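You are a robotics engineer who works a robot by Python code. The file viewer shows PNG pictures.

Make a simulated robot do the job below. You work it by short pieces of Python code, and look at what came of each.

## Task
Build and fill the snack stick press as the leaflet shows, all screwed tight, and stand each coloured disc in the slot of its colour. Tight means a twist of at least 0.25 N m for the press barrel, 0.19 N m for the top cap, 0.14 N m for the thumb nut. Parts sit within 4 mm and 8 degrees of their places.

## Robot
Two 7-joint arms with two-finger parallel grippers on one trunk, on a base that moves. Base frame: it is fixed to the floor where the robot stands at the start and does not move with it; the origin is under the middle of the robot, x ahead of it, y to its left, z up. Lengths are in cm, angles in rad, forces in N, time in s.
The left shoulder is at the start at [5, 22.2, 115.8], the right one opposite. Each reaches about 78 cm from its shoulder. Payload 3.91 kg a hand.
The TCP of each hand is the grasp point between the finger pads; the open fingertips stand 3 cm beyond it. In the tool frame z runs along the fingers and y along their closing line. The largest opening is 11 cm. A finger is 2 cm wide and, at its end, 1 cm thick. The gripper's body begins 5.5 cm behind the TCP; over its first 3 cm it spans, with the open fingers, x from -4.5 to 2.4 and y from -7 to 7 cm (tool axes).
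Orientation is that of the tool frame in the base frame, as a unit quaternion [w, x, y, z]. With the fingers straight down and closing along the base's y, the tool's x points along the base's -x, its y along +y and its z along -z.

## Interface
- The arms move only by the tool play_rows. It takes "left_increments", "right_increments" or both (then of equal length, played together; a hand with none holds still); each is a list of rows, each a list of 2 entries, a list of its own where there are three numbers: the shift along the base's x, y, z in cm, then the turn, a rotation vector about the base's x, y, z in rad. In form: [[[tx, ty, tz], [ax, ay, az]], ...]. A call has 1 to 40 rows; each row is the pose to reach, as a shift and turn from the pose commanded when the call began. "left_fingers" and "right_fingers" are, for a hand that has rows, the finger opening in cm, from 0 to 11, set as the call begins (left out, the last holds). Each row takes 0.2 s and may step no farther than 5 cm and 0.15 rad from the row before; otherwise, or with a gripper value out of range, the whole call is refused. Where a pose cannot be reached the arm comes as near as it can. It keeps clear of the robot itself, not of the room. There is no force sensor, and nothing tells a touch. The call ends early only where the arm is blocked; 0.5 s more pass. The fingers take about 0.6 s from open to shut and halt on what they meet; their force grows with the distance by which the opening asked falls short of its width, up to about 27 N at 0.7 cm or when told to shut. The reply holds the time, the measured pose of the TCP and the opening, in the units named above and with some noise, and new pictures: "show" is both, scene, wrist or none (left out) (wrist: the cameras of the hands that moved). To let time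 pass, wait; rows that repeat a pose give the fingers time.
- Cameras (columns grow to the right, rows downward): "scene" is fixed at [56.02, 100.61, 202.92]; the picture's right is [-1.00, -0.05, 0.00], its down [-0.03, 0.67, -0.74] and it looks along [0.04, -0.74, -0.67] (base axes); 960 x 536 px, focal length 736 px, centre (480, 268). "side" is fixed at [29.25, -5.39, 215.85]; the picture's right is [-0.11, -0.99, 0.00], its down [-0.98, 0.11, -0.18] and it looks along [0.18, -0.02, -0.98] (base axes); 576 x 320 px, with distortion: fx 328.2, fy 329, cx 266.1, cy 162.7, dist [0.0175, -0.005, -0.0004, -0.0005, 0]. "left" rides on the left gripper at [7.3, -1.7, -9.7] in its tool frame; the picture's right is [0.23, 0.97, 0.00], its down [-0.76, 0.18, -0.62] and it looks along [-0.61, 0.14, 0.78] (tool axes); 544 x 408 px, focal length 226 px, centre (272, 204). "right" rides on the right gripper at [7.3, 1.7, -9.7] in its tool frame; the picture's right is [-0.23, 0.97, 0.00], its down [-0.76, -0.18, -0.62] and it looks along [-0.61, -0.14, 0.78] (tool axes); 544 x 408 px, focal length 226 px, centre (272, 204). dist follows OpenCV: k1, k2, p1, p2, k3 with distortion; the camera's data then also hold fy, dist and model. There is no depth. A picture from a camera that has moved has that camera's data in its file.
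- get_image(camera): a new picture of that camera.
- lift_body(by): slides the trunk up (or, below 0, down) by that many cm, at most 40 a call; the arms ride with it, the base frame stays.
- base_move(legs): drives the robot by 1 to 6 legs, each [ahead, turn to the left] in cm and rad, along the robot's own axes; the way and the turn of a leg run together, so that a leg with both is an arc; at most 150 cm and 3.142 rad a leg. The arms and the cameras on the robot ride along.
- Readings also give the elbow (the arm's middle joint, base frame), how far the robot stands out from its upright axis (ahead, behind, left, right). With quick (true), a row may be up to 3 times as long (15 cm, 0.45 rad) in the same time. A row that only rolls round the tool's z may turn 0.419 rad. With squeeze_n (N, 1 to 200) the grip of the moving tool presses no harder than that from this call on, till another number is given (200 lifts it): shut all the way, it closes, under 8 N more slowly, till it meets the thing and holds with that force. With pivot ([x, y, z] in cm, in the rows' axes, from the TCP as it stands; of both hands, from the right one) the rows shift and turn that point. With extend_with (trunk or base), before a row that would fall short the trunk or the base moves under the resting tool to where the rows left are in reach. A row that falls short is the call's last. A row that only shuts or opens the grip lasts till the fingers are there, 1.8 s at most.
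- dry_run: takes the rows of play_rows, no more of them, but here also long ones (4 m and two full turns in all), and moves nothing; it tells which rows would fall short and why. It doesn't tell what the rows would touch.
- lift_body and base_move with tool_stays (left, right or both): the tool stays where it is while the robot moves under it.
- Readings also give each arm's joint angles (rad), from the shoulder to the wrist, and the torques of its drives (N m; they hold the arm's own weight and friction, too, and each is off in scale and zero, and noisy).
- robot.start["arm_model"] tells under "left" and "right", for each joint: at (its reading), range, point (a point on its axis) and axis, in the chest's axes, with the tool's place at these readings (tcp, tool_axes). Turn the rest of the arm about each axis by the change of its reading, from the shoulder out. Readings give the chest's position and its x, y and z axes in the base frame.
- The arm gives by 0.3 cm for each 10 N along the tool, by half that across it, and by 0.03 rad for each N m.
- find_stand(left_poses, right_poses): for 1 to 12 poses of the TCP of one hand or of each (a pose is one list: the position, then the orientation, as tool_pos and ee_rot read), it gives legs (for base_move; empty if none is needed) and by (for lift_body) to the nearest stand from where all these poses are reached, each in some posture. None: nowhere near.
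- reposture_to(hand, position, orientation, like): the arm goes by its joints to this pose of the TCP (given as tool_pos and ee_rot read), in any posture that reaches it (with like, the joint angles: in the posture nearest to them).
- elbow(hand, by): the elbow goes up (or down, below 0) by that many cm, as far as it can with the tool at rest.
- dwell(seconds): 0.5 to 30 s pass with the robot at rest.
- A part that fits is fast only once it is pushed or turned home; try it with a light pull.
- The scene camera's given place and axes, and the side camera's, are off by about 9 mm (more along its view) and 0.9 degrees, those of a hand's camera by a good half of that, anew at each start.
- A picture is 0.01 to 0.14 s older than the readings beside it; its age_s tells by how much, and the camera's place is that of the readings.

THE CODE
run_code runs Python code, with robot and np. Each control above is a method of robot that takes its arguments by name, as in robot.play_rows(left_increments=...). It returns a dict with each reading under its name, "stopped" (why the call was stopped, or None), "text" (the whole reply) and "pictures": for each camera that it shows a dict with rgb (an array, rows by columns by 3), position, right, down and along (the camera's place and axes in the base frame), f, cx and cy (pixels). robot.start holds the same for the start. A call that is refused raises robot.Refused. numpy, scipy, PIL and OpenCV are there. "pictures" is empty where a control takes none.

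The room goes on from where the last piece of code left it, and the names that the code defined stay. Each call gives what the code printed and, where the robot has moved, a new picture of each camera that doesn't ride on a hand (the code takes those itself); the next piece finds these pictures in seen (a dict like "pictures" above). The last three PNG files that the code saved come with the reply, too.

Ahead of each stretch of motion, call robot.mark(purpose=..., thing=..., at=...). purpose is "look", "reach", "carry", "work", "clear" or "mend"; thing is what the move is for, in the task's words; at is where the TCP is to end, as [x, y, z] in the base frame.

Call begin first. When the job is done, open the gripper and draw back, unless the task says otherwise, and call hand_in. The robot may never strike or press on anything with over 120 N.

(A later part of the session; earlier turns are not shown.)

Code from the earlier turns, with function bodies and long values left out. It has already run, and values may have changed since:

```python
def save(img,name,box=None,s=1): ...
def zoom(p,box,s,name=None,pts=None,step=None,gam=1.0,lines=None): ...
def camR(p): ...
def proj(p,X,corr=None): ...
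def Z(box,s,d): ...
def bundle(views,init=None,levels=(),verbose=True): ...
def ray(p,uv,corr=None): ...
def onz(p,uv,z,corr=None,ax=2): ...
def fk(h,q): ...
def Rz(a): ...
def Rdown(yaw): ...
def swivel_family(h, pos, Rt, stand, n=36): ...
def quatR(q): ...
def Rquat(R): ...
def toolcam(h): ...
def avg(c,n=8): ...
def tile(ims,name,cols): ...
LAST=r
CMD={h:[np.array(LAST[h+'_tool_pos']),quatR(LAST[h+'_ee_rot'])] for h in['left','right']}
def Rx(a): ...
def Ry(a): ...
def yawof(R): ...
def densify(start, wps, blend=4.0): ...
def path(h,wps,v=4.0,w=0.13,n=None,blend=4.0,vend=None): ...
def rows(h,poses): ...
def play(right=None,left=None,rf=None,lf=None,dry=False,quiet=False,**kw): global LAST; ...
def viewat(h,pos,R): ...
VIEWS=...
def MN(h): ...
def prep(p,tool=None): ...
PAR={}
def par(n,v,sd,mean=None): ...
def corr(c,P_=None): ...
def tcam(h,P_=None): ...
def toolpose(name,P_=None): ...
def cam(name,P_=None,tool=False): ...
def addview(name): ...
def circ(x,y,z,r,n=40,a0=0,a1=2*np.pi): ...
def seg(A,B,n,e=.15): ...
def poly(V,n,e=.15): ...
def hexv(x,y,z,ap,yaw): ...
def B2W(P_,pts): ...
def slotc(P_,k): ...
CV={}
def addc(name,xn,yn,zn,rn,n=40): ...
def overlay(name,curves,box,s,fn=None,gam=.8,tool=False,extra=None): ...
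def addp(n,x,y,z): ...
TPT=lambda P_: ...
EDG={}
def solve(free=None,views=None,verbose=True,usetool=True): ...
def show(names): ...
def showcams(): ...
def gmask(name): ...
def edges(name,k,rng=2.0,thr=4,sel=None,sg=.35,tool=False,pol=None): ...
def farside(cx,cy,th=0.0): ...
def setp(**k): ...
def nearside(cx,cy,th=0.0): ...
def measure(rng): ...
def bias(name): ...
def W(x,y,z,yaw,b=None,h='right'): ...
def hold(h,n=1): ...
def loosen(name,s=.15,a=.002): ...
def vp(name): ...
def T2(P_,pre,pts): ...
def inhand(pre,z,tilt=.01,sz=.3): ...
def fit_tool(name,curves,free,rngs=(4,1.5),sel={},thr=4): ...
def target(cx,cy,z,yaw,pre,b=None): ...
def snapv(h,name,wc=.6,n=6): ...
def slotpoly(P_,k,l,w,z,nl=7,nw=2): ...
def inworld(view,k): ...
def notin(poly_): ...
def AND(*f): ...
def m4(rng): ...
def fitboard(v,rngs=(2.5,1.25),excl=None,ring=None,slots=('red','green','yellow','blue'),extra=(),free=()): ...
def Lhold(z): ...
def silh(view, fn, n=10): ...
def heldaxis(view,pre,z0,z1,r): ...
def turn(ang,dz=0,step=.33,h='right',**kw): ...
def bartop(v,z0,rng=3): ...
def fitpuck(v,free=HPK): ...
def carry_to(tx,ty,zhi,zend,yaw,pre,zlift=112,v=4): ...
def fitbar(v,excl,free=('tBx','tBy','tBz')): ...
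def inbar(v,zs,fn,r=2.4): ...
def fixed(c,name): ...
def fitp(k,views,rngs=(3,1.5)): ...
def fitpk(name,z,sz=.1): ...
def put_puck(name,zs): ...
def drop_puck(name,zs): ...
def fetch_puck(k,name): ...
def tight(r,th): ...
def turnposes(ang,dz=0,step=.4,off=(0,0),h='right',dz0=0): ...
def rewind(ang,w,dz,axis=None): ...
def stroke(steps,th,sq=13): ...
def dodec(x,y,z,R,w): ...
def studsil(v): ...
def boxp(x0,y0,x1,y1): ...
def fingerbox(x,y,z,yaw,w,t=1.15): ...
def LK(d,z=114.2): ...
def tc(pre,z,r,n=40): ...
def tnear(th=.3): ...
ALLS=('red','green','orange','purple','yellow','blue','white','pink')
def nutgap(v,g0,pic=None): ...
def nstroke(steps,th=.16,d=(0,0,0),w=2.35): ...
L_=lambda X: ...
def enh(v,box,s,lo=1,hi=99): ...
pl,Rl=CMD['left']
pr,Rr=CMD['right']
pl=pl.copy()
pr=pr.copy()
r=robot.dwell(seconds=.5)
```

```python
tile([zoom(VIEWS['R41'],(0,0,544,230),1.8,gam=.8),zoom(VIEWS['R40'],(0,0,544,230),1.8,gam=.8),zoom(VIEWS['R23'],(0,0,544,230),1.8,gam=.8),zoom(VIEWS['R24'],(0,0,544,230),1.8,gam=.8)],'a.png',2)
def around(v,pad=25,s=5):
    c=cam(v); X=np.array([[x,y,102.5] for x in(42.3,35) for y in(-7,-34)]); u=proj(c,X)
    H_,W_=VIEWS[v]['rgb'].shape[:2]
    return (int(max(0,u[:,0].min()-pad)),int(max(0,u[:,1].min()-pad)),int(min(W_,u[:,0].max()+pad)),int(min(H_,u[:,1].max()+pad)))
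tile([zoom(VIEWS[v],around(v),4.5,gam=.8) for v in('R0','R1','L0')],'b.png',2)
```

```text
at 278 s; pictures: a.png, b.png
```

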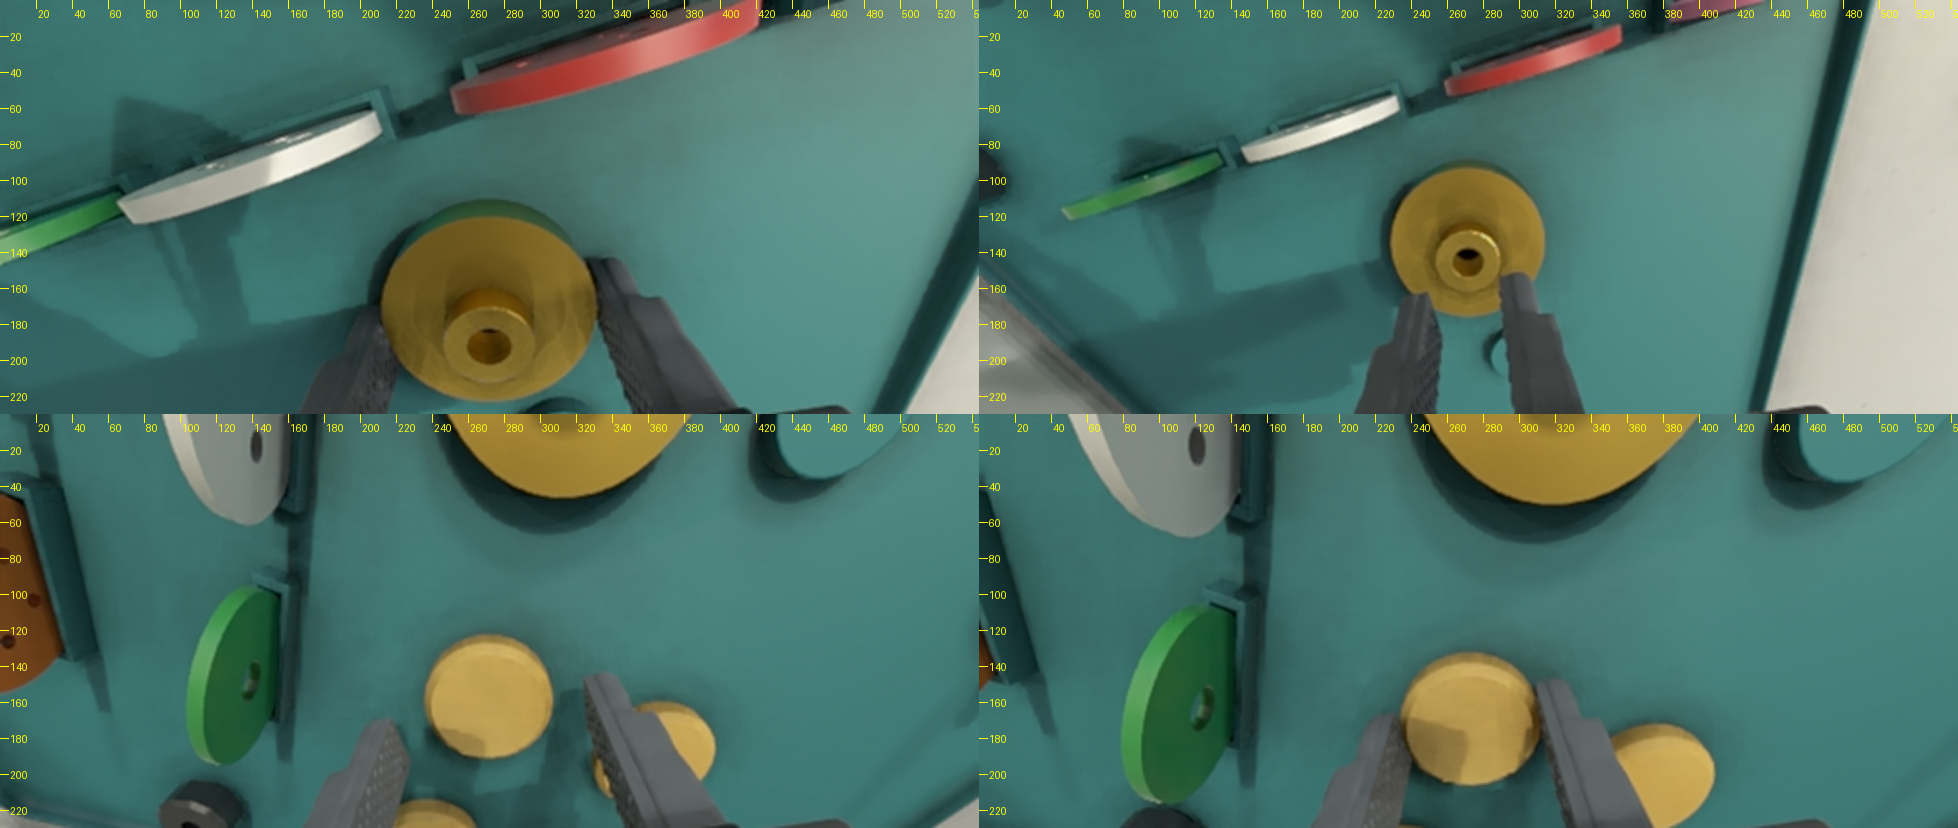

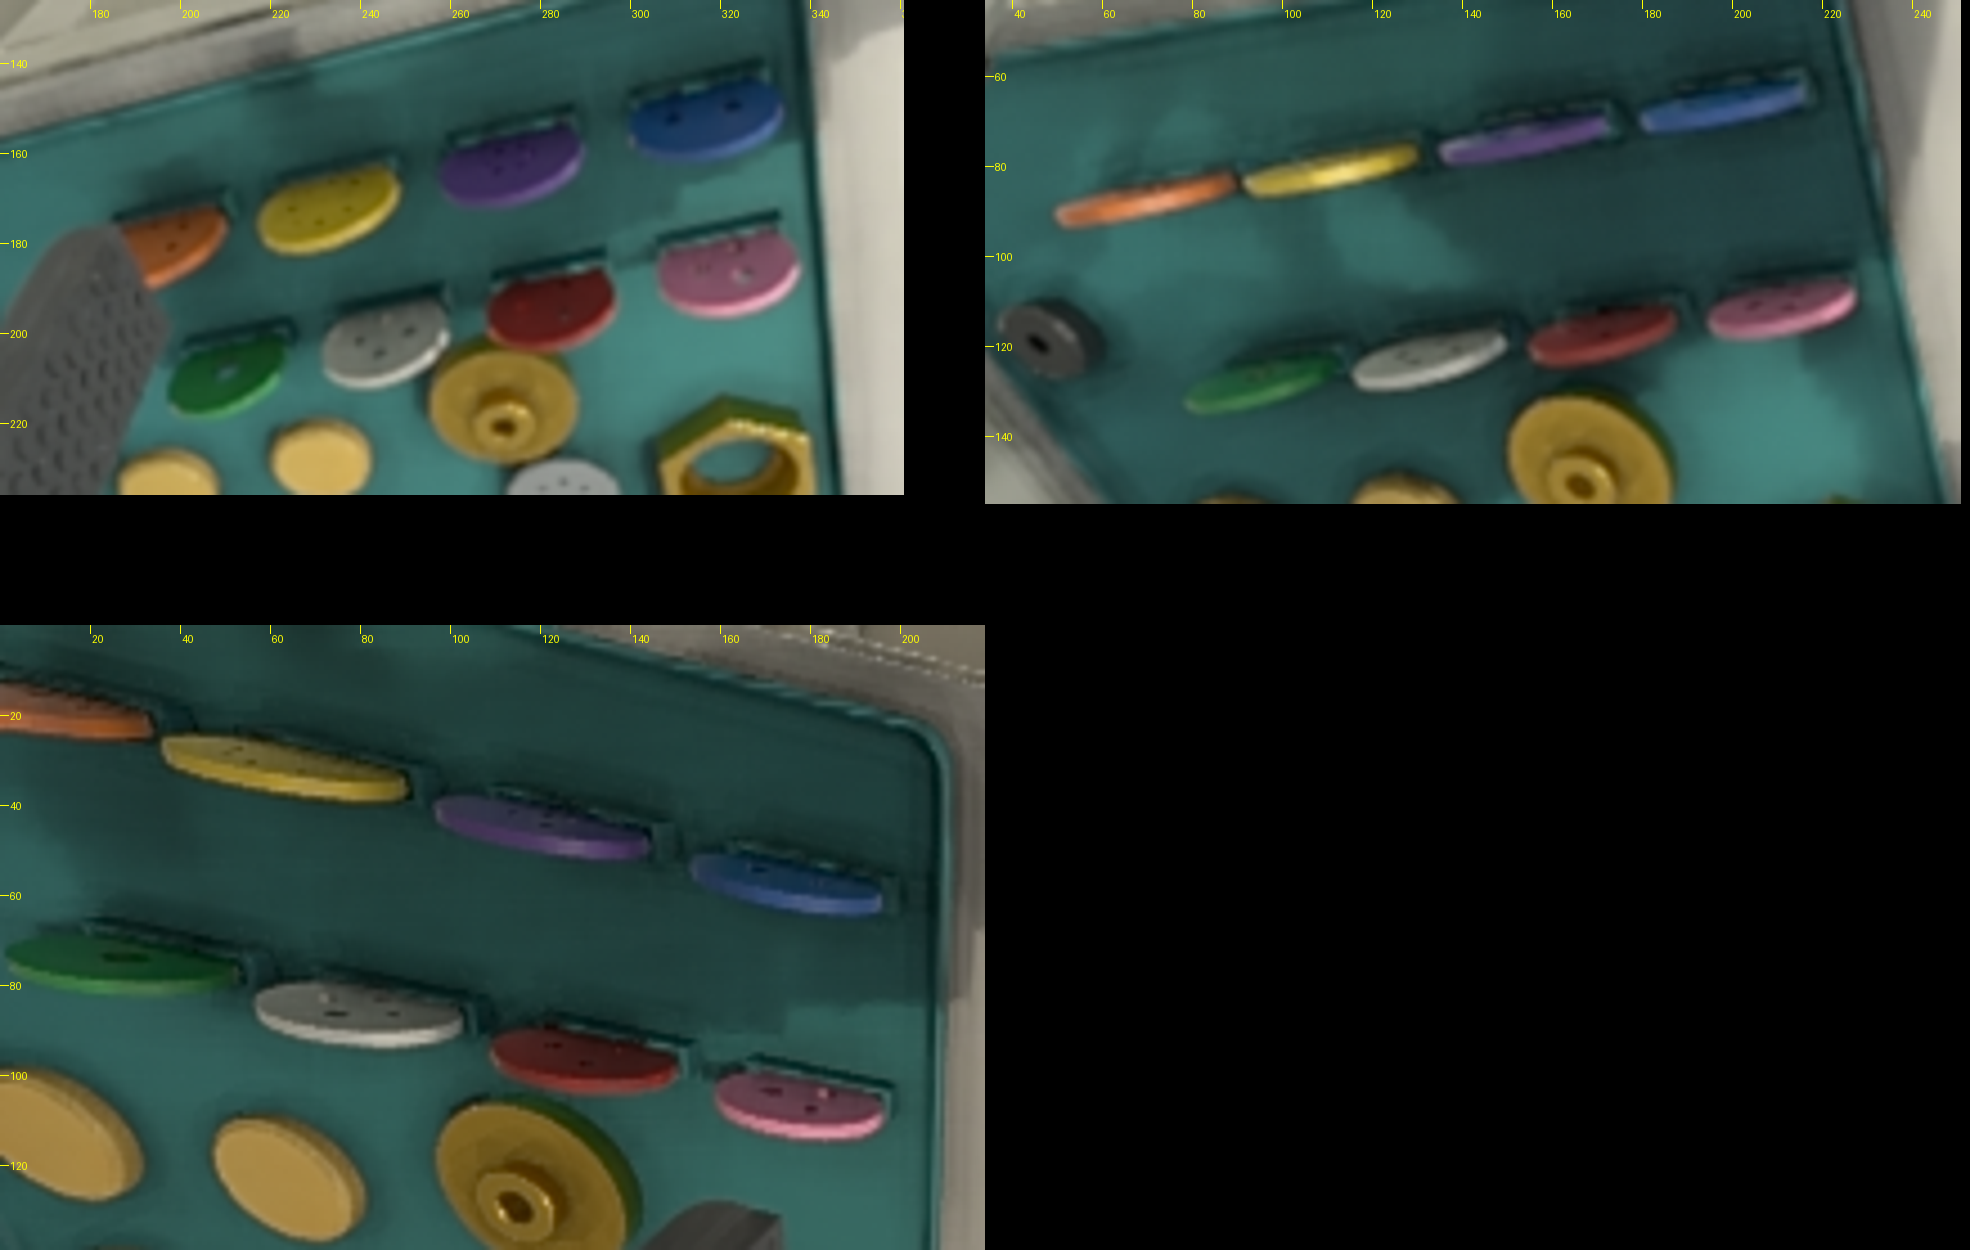

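```python
DISC={'pink':(0,0),'red':(0,1),'white':(0,2),'green':(0,3),'blue':(1,0),'purple':(1,1),'yellow':(1,2),'orange':(1,3)}
par('dgx',42.35,.5);par('dgy',-9.2,.6);par('dgw',0.01,.04);par('dpx',7.3,.3);par('dpy',7.35,.3);par('dz',102.4,.3);par('dr',2.85,.15);par('dt',.5,.1)
for k in DISC: par('d_y'+k,0,.2); par('d_x'+k,0,.04); par('d_l'+k,0,.02)
def dframe(P_,k):
    i,j=DISC[k]; R=Rz(P_['dgw']); c=np.array([P_['dgx'],P_['dgy'],P_['dz']])+R@np.array([-i*P_['dpx']+P_['d_x'+k],-j*P_['dpy']+P_['d_y'+k],0])
    return c,R@Ry(P_['d_l'+k])
def face(s,P_,n=36):
    a=(np.arange(n)+.5)/n*2*np.pi; a=np.stack([a,a+.01],1)
    return np.stack([0*a+s*P_['dt']/2,P_['dr']*np.cos(a),P_['dr']*np.sin(a)],-1)
def mk(k,s):
    def f(P_):
        c,R=dframe(P_,k); return face(s,P_)@R.T+c
    return f
for k in DISC: CV['dF'+k]=mk(k,1); CV['dN'+k]=mk(k,-1)
ALLD=[a+k for k in DISC for a in('dF','dN')]
def dshow(fn='a.png'):
    tile([overlay('R0',ALLD,(175,130,345,230),5),overlay('L0',ALLD,(0,5,210,125),4),overlay('R24',ALLD,(0,0,220,230),2.6),overlay('R40',ALLD,(30,0,450,140),2.2),overlay('S3',ALLD,(555,190,650,300),5.5),overlay('R1',ALLD,(40,50,240,145),4.3)],fn,2)
dshow()
```

```text
at 278 s; pictures: a.png
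```

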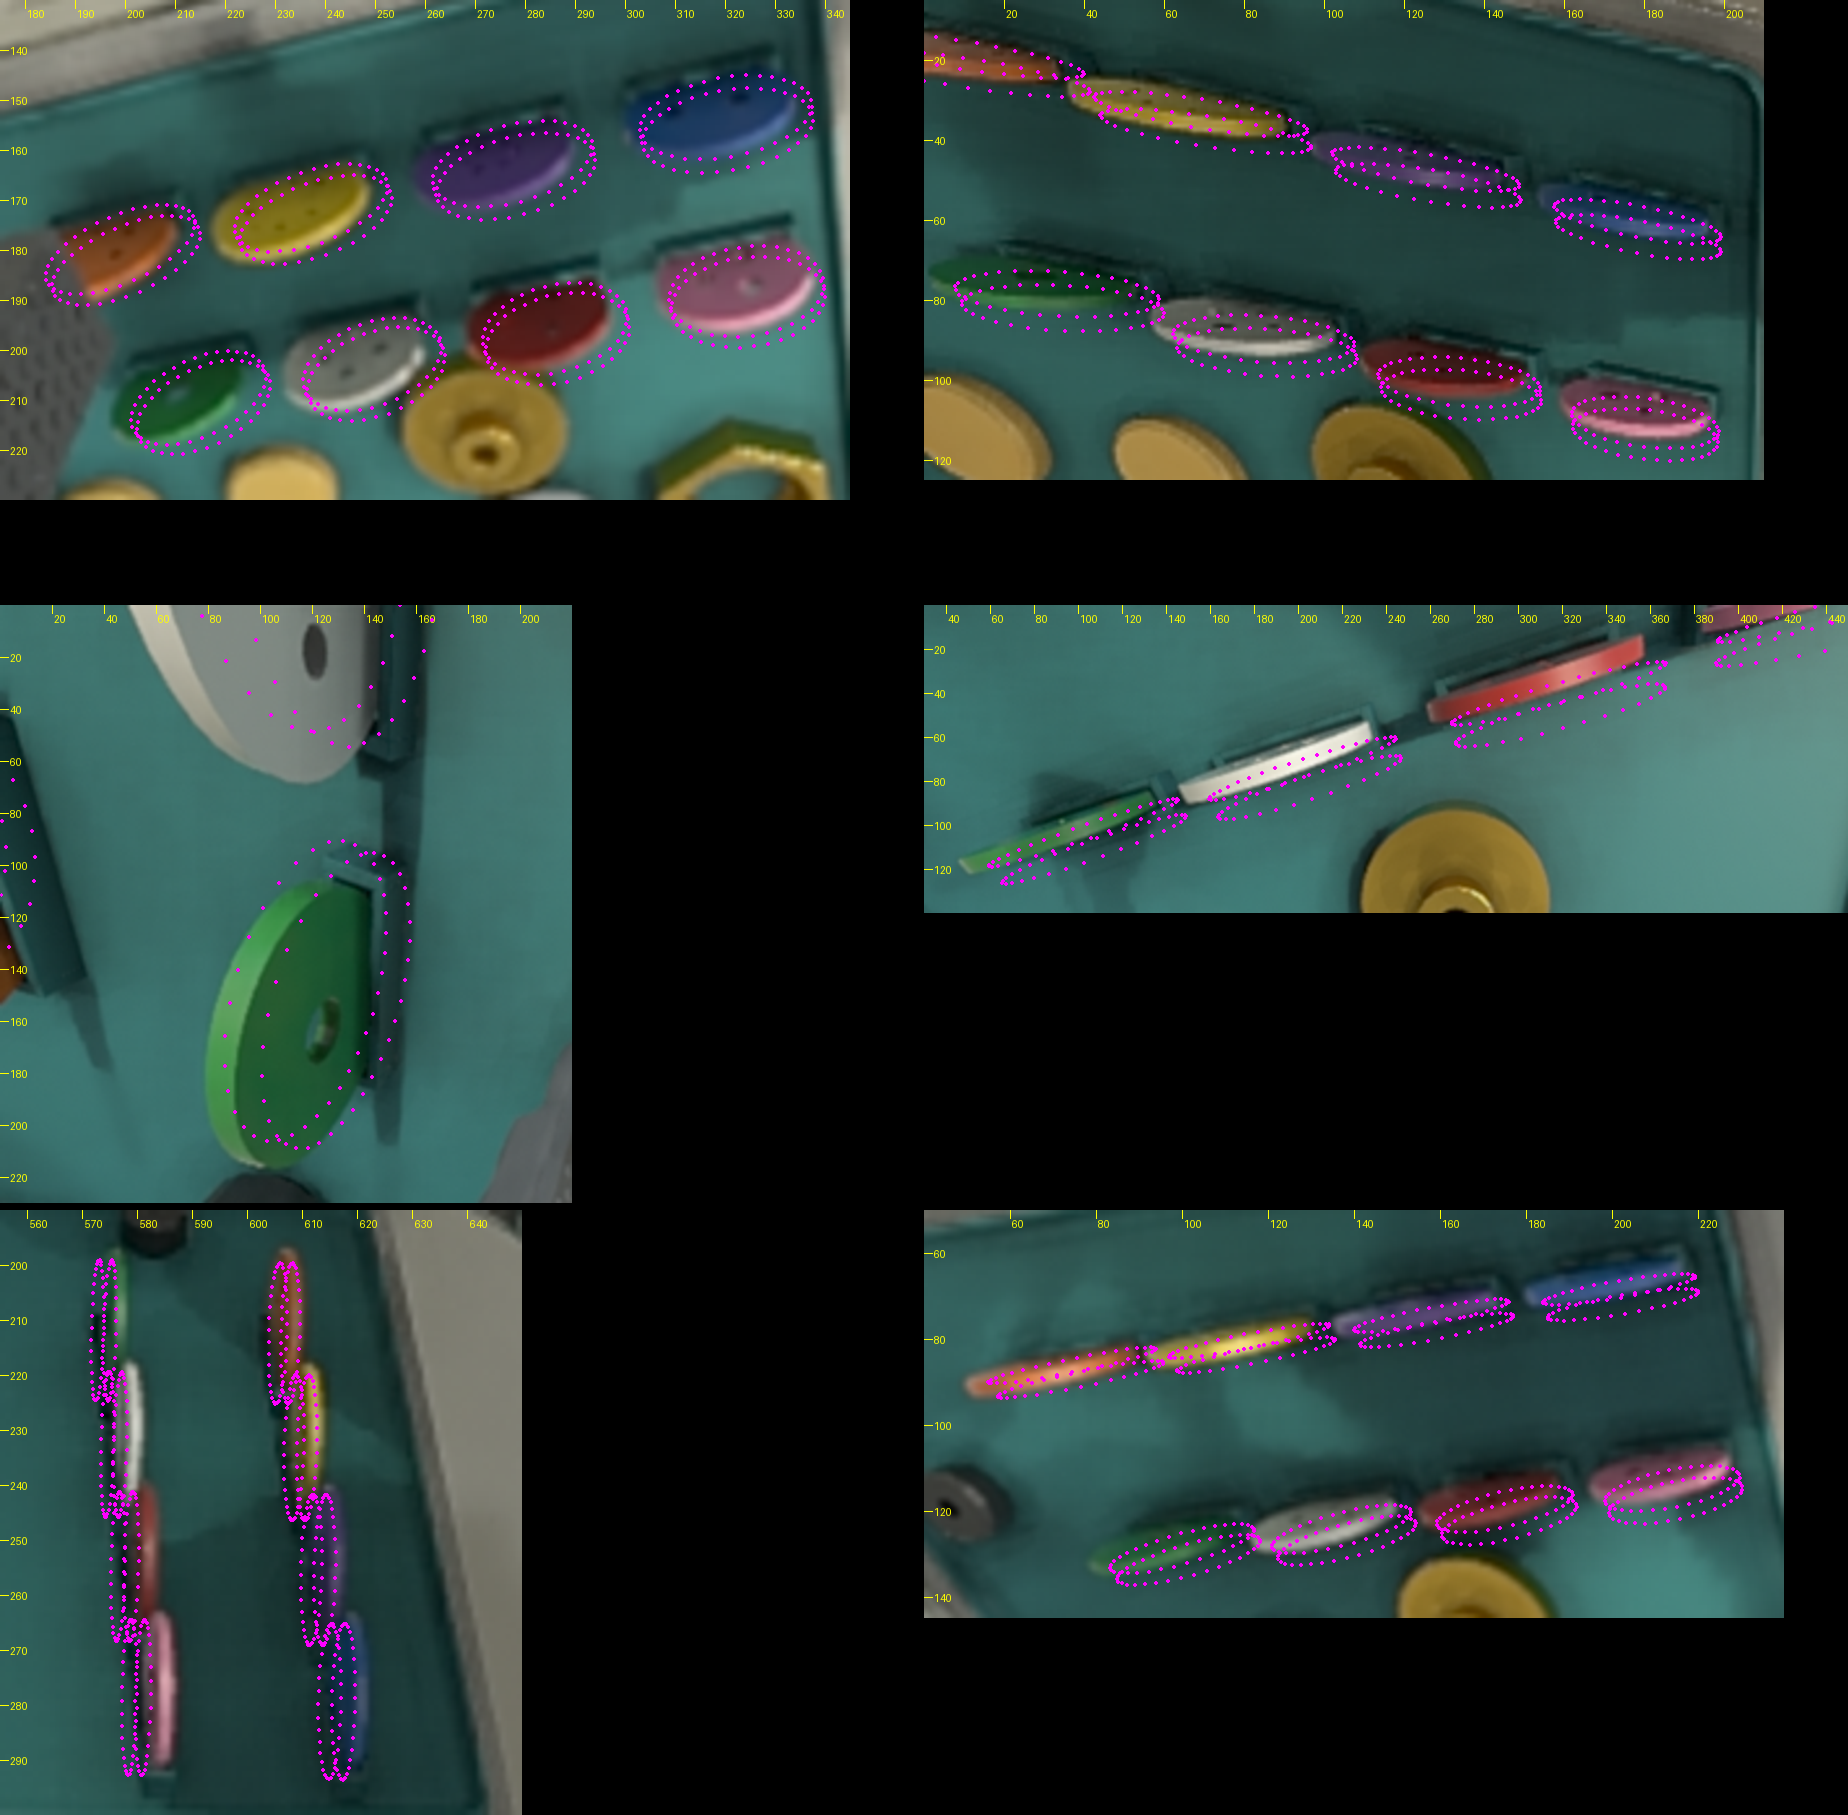

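```python
PAR.update(dgx=41.5,dgy=-9.75,dgw=.026,dpx=7.0,dpy=7.4,dt=.42)
def dvis(k,s,zmin=101.3):
    def f(i,X_,c):
        cc,R=dframe(PAR,k); n=R[:,0]*s; rad=X_-cc-n*PAR['dt']/2; rad/=np.linalg.norm(rad); d=c['position']-X_; d/=np.linalg.norm(d)
        if X_[2]<zmin: return False
        fv=n@d; rv=rad@d
        return (fv>.02 and rv<0) or (fv<-.02 and rv>0.1) or (fv>.02 and rv>.45 and np.linalg.norm(c['position']-X_)<30)
    return f
DV=['R0','L0','R1','R23','R24','R40','R41','S3','D3']
keepE={v:dict(EDG.get(v,{})) for v in DV}
free=['dgx','dgy','dgw','dpx','dpy','dz','dr','dt']+[a+k for k in DISC for a in('d_x','d_y','d_l')]
for v in DV: EDG[v]={}
for rng in(3,2,1.25):
    for v in DV:
        for k in DISC:
            for a,s in(('dF',1),('dN',-1)):
                far=v in('S3','D3','R0','L0','R1')
                if v=='D3' and k in('green','yellow','orange'): continue
                edges(v,a+k,rng=min(rng,1.5) if far else rng*1.3,thr=5,sel=dvis(k,s,103 if v=='S3' else 101.3),sg=.5)
    solve(free=free+sum([vp(v) for v in('R23','R24','R40','R41')],[]),views=DV,verbose=False)
show(free); dshow()
for k in DISC: print(k,dframe(PAR,k)[0])
```

```text
dgx=41.562±0.024, dgy=-9.604±0.115, dgw=0.024±0.001, dpx=7.003±0.030, dpy=7.471±0.062, dz=102.432±0.019, dr=2.818±0.007, dt=0.414±0.003, d_xpink=-0.010±0.023, d_ypink=0.001±0.116, d_lpink=0.001±0.007, d_xred=0.002±0.021, d_yred=-0.051±0.078, d_lred=-0.004±0.003, d_xwhite=-0.001±0.021, d_ywhite=-0.011±0.078, d_lwhite=0.001±0.002, d_xgreen=-0.001±0.021, d_ygreen=0.016±0.118, d_lgreen=0.004±0.003, d_xblue=-0.024±0.025, d_yblue=0.022±0.116, d_lblue=0.002±0.008, d_xpurple=-0.001±0.024, d_ypurple=-0.006±0.080, d_lpurple=0.002±0.008, d_xyellow=0.010±0.024, d_yyellow=-0.013±0.081, d_lyellow=0.006±0.007, d_xorange=0.021±0.024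, d_yorange=0.002±0.118, d_lorange=0.005±0.008
pink [ 41.55  -9.6  102.43]
red [ 41.74 -17.12 102.43]
white [ 41.92 -24.55 102.43]
green [ 42.09 -32.   102.43]
blue [ 34.54  -9.75 102.43]
purple [ 34.74 -17.25 102.43]
yellow [ 34.93 -24.72 102.43]
orange [ 35.11 -32.18 102.43]
at 278 s; pictures: a.png
```

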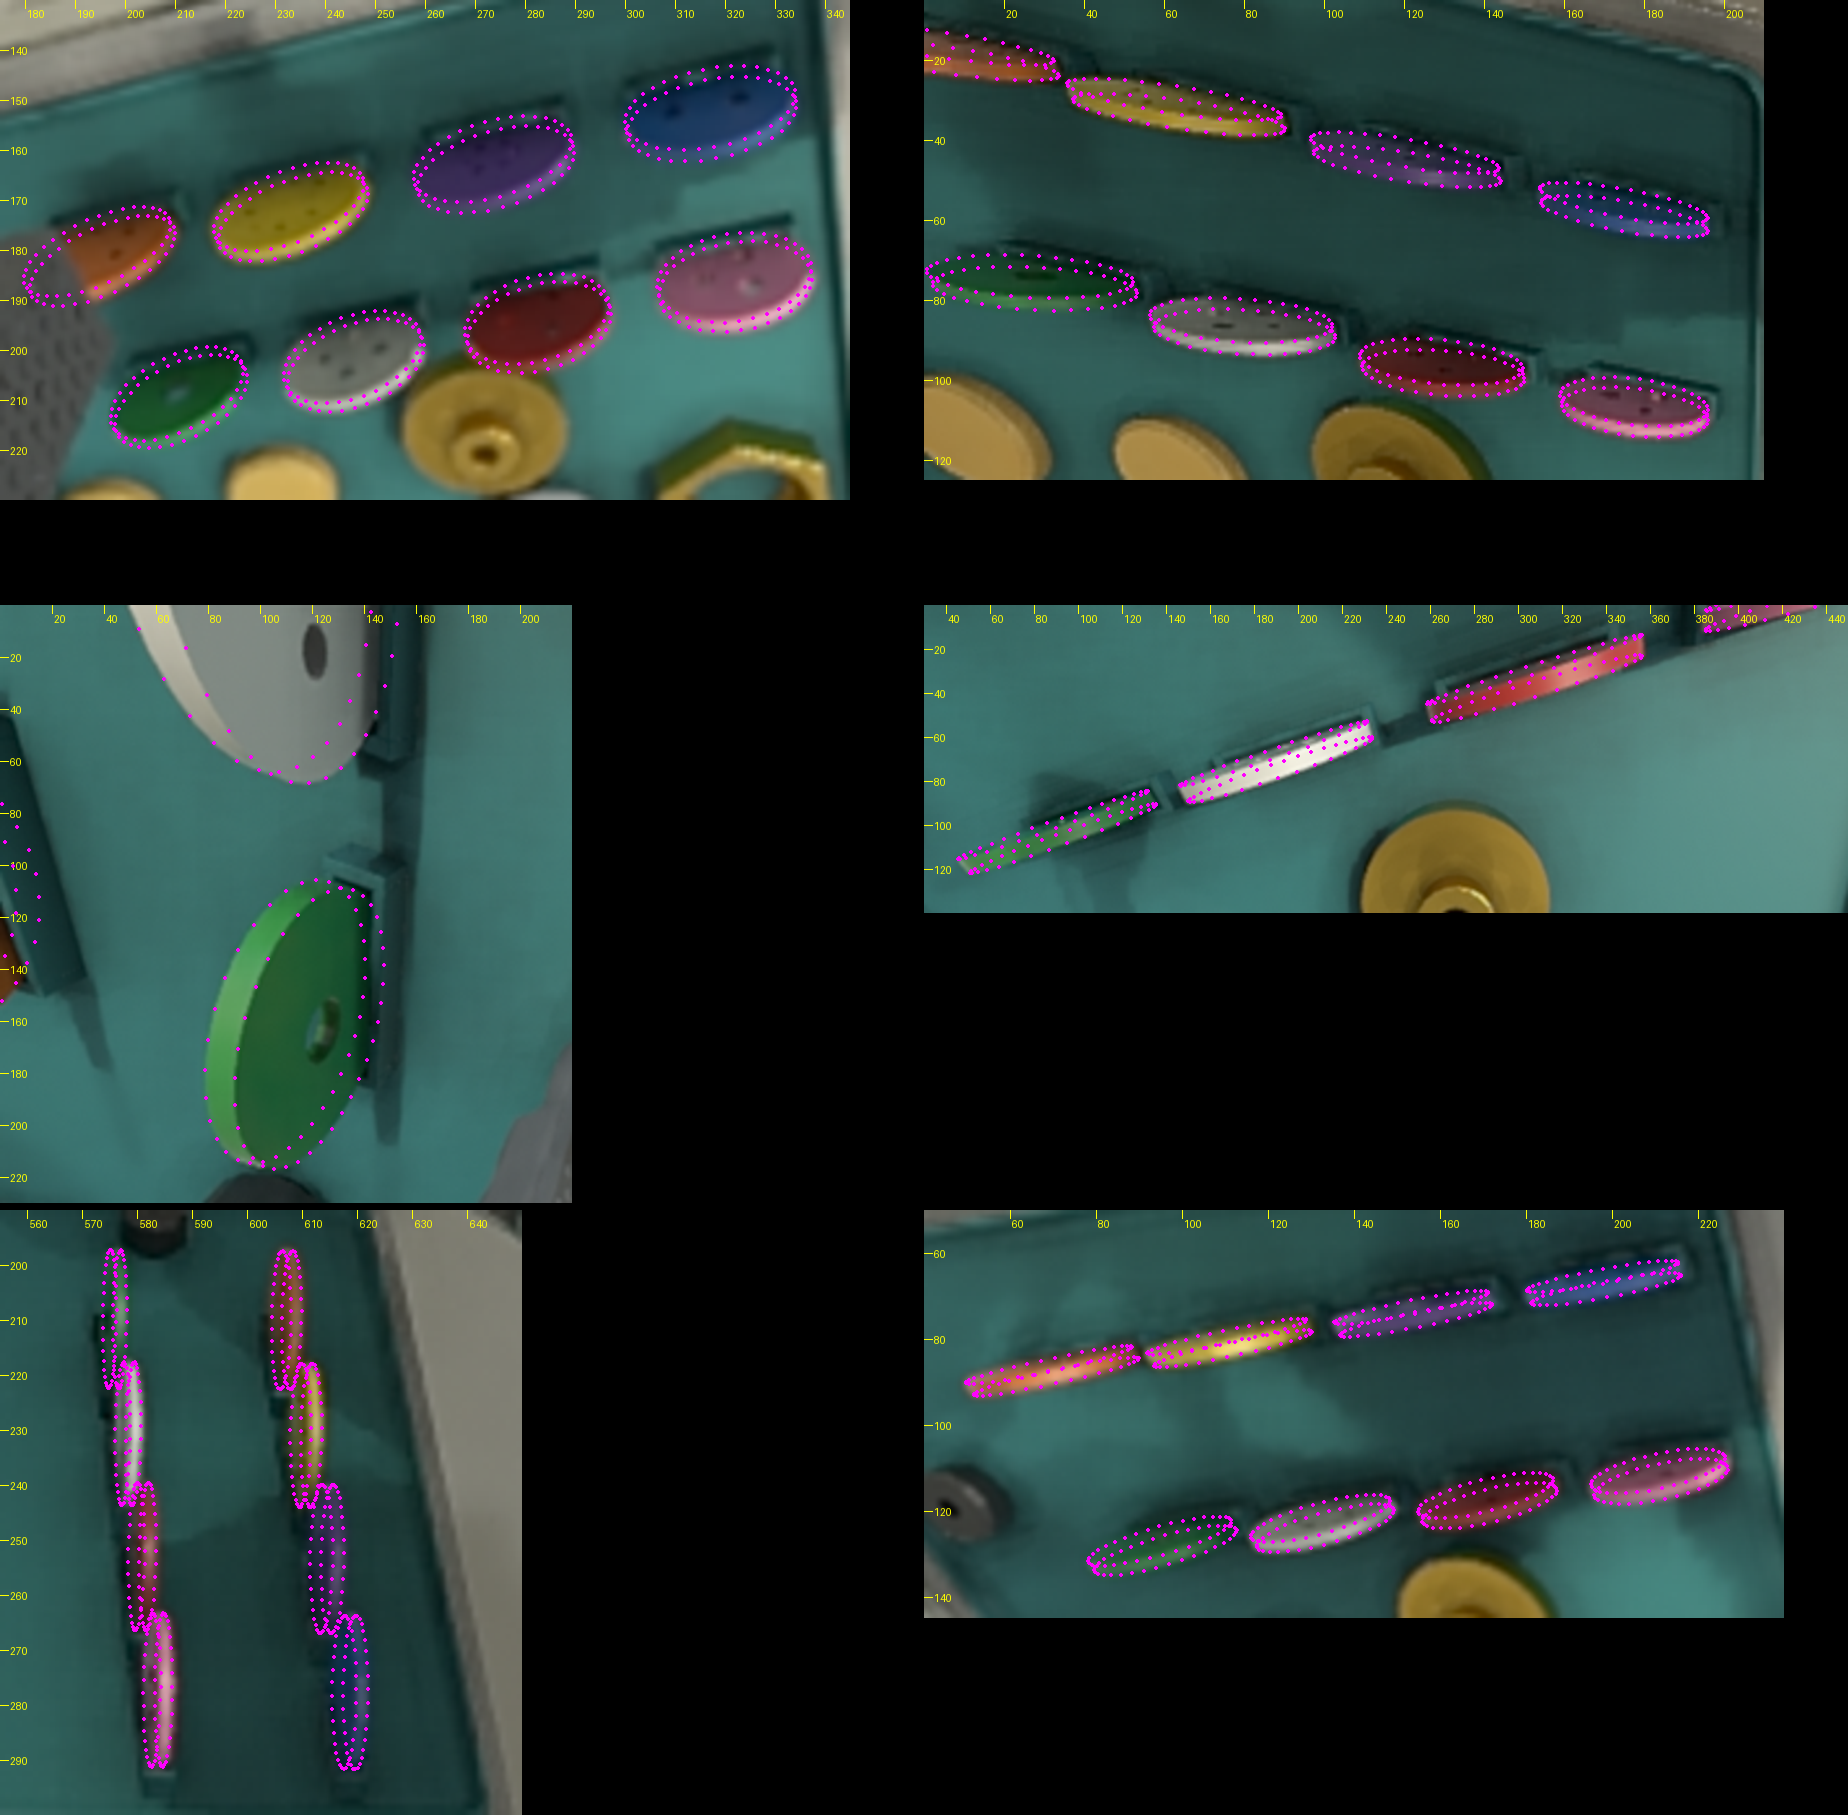

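```python
fixed('scene','S4'); fixed('side','D4')
t,Rt=toolpose('R72')
def boxpts(lo,hi,n=4):
    g=[np.linspace(a,b,n) for a,b in zip(lo,hi)]; out=[]
    for ax in range(3):
        o=[i for i in range(3) if i!=ax]
        for a in(lo[o[0]],hi[o[0]]):
            for b in(lo[o[1]],hi[o[1]]):
                for s in g[ax]:
                    p=[0,0,0]; p[ax]=s; p[o[0]]=a; p[o[1]]=b; out.append(p)
    return np.array(out,float)
CAMB=boxpts((6,0,-12.5),(10,3.6,-8.5)); BODY=boxpts((-4.5,-7,-8.5),(2.4,7,-5.5))
t2,Rt2=toolpose('R46'); t3,Rt3=toolpose('R51')
tile([zoom(VIEWS['S4'],(495,225,640,345),6,pts=proj(cam('S4'),np.r_[CAMB]@Rt.T+t)),
      zoom(VIEWS['L46'],(135,25,215,115),8,pts=proj(cam('L46'),CAMB@Rt2.T+t2)),
      zoom(VIEWS['L51'],(230,40,310,130),8,pts=proj(cam('L51'),CAMB@Rt3.T+t3)),
      zoom(VIEWS['D4'],(110,120,230,220),7,pts=proj(cam('D4'),CAMB@Rt.T+t))],'a.png',2)
for k in ALLS: print(k,np.round(slotc(PAR,k),2),B2W(PAR,[*slotc(PAR,k),104.15]))
```

```text
red [-5.69 -9.47] [ 37.47  17.33 104.15]
green [-1.87 -9.47] [ 41.09  16.12 104.15]
orange [ 1.94 -9.47] [ 44.71  14.91 104.15]
purple [ 5.76 -9.47] [ 48.33  13.7  104.15]
yellow [ -5.69 -16.3 ] [ 35.31  10.85 104.15]
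blue [ -1.87 -16.3 ] [ 38.93   9.64 104.15]
white [  1.94 -16.3 ] [ 42.55   8.43 104.15]
pink [  5.76 -16.3 ] [ 46.17   7.22 104.15]
at 278 s; pictures: a.png
```

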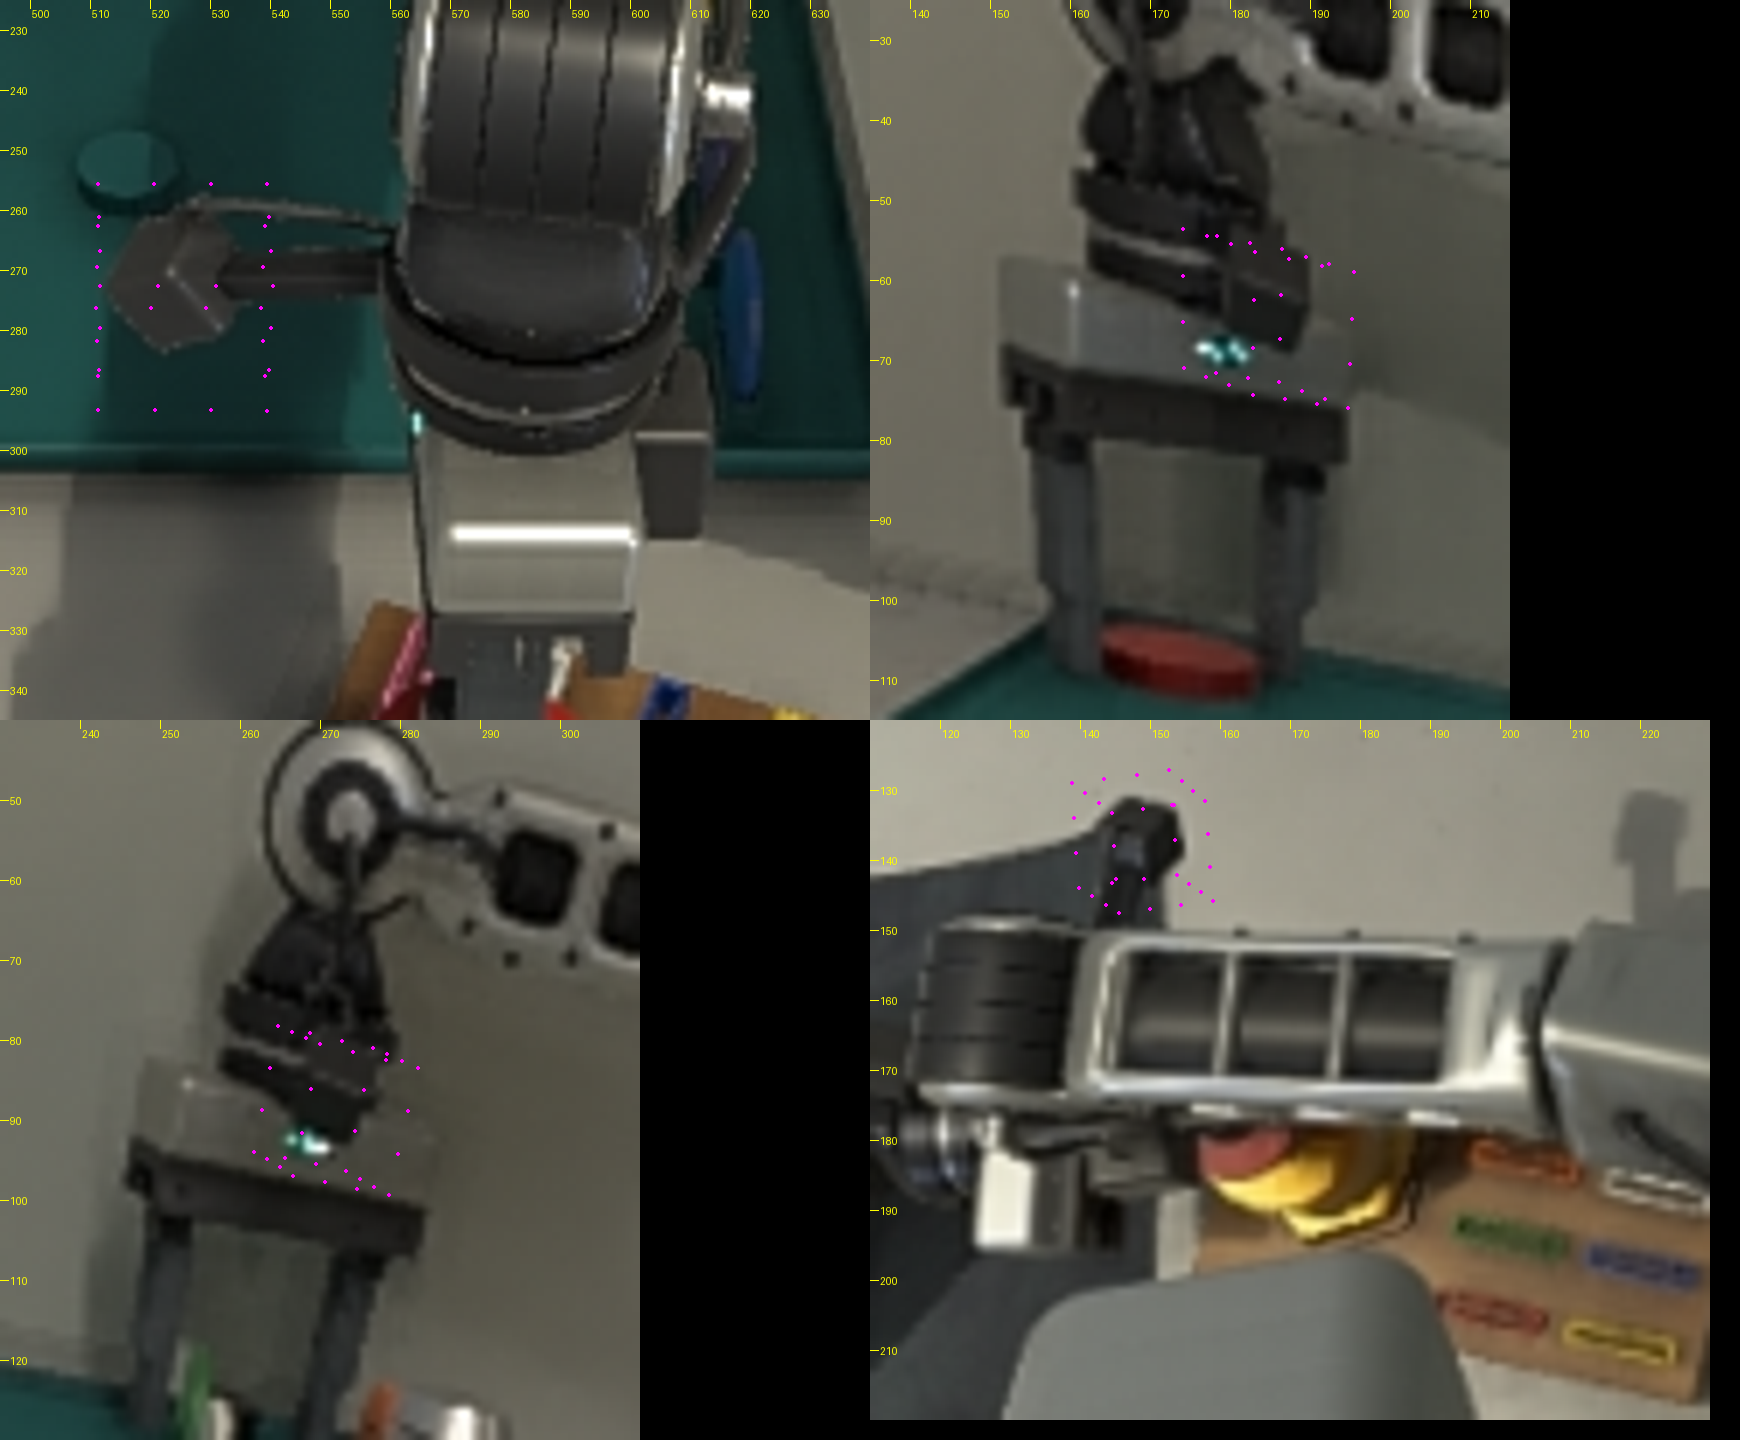

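```python
PHI=np.radians(24); DD=3.1   # lean, disc centre ahead of the TCP
def Rdisc(w,phi=PHI): return Rz(w)@Rx(phi)@Rdown(-np.pi/2)
print(np.round(Rdisc(0),2))
def presscl(X):
    r=np.linalg.norm(X[:,:2]-[45.87,24.48],axis=1); z=X[:,2]; out=[]
    for R_,z0,z1 in[(4.9,101,103.6),(3,103,111),(3.5,110.4,112.1),(2.9,114.2,115.5),(1.55,112,117.7)]:
        out.append(np.hypot(np.maximum(r-R_,0),np.maximum(np.maximum(z0-z,z-z1),0)).min())
    return min(out)
FING=boxpts((-1.1,-2,-5.5),(1.15,2,3))
for phi in(20,24,28):
    R=Rdisc(PAR['byaw'],np.radians(phi))
    print(phi,[ (k,round(min(presscl(np.r_[CAMB,BODY,FING]@R.T+B2W(PAR,[*slotc(PAR,k),z])-DD*R[:,2]) for z in(104.15,106,108,110)),1)) for k in ALLS[:4]])
for back in(8,11):
    st2=(12.56-back*np.cos(.1235),13.82-back*np.sin(.1235),.1235,122.1)
    for nm,c,w in[('blue',dframe(PAR,'blue')[0],.024),('blue up',dframe(PAR,'blue')[0]+[0,0,7],.024),('pass',np.array([36,0,110]),-.15),('orange',dframe(PAR,'orange')[0],.024),('green',dframe(PAR,'green')[0],.024),('s purple',B2W(PAR,[*slotc(PAR,'purple'),104.15]),-.322),('s yellow',B2W(PAR,[*slotc(PAR,'yellow'),107]),-.322)]:
        R=Rdisc(w); f=swivel_family('right',c-DD*R[:,2],R,st2)
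        print(back,nm,'wrist',np.round(c-(DD+19)*R[:,2],1),' | '.join(f"{s[0]}: m{s[3]:.2f}/j{s[4]} q7 {s[1][6]:.1f} e{np.round(s[2]).astype(int)}" for s in f[2:5]))
```

```text
[[-0.    1.    0.  ]
 [ 0.91  0.    0.41]
 [ 0.41  0.   -0.91]]
20 [('red', np.float64(3.1)), ('green', np.float64(2.6)), ('orange', np.float64(3.0)), ('purple', np.float64(4.4))]
24 [('red', np.float64(4.1)), ('green', np.float64(3.7)), ('orange', np.float64(3.7)), ('purple', np.float64(4.5))]
28 [('red', np.float64(4.5)), ('green', np.float64(3.8)), ('orange', np.float64(3.8)), ('purple', np.float64(4.5))]
8 blue wrist [ 34.8 -18.7 122.6] 0: m-0.48/j1 q7 -0.8 e[ 14 -38 122] | 15: m-1.49/j1 q7 -0.9 e[ 14 -38 129] | 30: m-1.80/j1 q7 -1.1 e[ 15 -35 136]
8 blue up wrist [ 34.8 -18.7 129.6] 0: m-1.12/j1 q7 -0.8 e[ 14 -38 126] | 15: m-1.50/j1 q7 -1.0 e[ 12 -36 133] | 30: m-1.66/j1 q7 -1.2 e[ 12 -33 139]
8 pass wrist [ 34.7  -8.9 130.2] 0: m0.07/j4 q7 -0.2 e[ 24 -36 127] | 15: m0.07/j4 q7 -0.3 e[ 22 -35 133] | 30: m-0.22/j3 q7 -0.5 e[ 20 -32 139]
8 orange wrist [ 35.3 -41.2 122.6] 0: m0.40/j6 q7 -1.6 e[  7 -38 122] | 15: m0.58/j2 q7 -1.7 e[  7 -37 128] | 30: m0.49/j2 q7 -1.9 e[  9 -36 133]
8 green wrist [ 42.3 -41.  122.6] 0: m0.41/j6 q7 -1.6 e[ 14 -38 122] | 15: m0.57/j6 q7 -1.7 e[ 14 -38 127] | 30: m0.62/j2 q7 -1.8 e[ 15 -37 132]
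8 s purple wrist [ 45.5   5.2 124.3] 0: m0.55/j4 q7 0.2 e[ 39 -23 123] | 15: m0.55/j4 q7 0.1 e[ 38 -22 129] | 30: m0.41/j3 q7 0.1 e[ 37 -20 135]
8 s yellow wrist [ 32.5   2.3 127.2] 0: m0.06/j4 q7 0.5 e[ 36 -26 125] | 15: m0.06/j4 q7 0.5 e[ 34 -26 132] | 30: m0.06/j4 q7 0.5 e[ 32 -24 138]
11 blue wrist [ 34.8 -18.7 122.6] 0: m0.20/j4 q7 -0.8 e[ 14 -38 122] | 15: m0.20/j4 q7 -0.9 e[ 14 -38 129] | 30: m0.20/j4 q7 -1.1 e[ 15 -35 135]
11 blue up wrist [ 34.8 -18.7 129.6] 0: m0.24/j4 q7 -0.8 e[ 14 -38 126] | 15: m0.24/j4 q7 -0.9 e[ 12 -37 133] | 30: m0.24/j4 q7 -1.1 e[ 12 -34 139]
11 pass wrist [ 34.7  -8.9 130.2] 0: m0.17/j4 q7 -0.2 e[ 23 -35 126] | 15: m0.17/j4 q7 -0.3 e[ 21 -34 133] | 30: m-0.13/j3 q7 -0.5 e[ 19 -32 139]
11 orange wrist [ 35.3 -41.2 122.6] 0: m0.41/j6 q7 -1.6 e[  7 -39 122] | 15: m0.59/j6 q7 -1.7 e[  7 -38 128] | 30: m0.55/j2 q7 -1.8 e[  9 -37 133]
11 green wrist [ 42.3 -41.  122.6] 0: m0.41/j6 q7 -1.6 e[ 14 -39 122] | 15: m0.57/j6 q7 -1.7 e[ 14 -38 127] | 30: m0.65/j2 q7 -1.8 e[ 15 -37 131]
11 s purple wrist [ 45.5   5.2 124.3] 0: m0.68/j4 q7 0.1 e[ 36 -22 123] | 15: m0.68/j4 q7 0.0 e[ 36 -22 129] | 30: m0.42/j3 q7 -0.0 e[ 34 -20 134]
11 s yellow wrist [ 32.5   2.3 127.2] 0: m0.16/j4 q7 0.4 e[ 33 -26 125] | 15: m0.16/j4 q7 0.4 e[ 32 -26 132] | 30: m0.16/j4 q7 0.4 e[ 30 -24 138]
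at 278 s; pictures: none, as the robot has not moved
```

```python
print('bin',onz(cam('L46'),np.array([[490,312.],[510,318],[500,268]]),0.),onz(cam('L46'),np.array([[488,285.],[510,290]]),35.))
print('wall line',onz(cam('S3'),np.array([[260,179.5],[400,180.],[560,180.3]]),99.35))
fp=np.array([[x,y,0] for x in(-31,-20,0,28) for y in(-13,0,12,25,38)])
tile([zoom(VIEWS['S4'],(640,200,960,536),2.2,pts=proj(cam('S4'),fp)),zoom(VIEWS['D4'],(0,130,576,320),1.8,pts=proj(cam('D4'),fp)),zoom(VIEWS['L48'],(330,120,544,330),3.2,pts=proj(cam('L48'),fp)),zoom(VIEWS['R0'],(0,0,544,200),1.8,pts=proj(cam('R0'),fp))],'a.png',2)
```

```text
bin [[-157.21  -36.43    0.  ]
 [-171.66  -31.99    0.  ]
 [-228.94  -84.96    0.  ]] [[-116.59  -31.52   35.  ]
 [-131.15  -28.67   35.  ]]
wall line [[118.45 -45.46  99.35]
 [ 83.99 -46.49  99.35]
 [ 44.97 -47.77  99.35]]
at 278 s; pictures: none, as the robot has not moved
```

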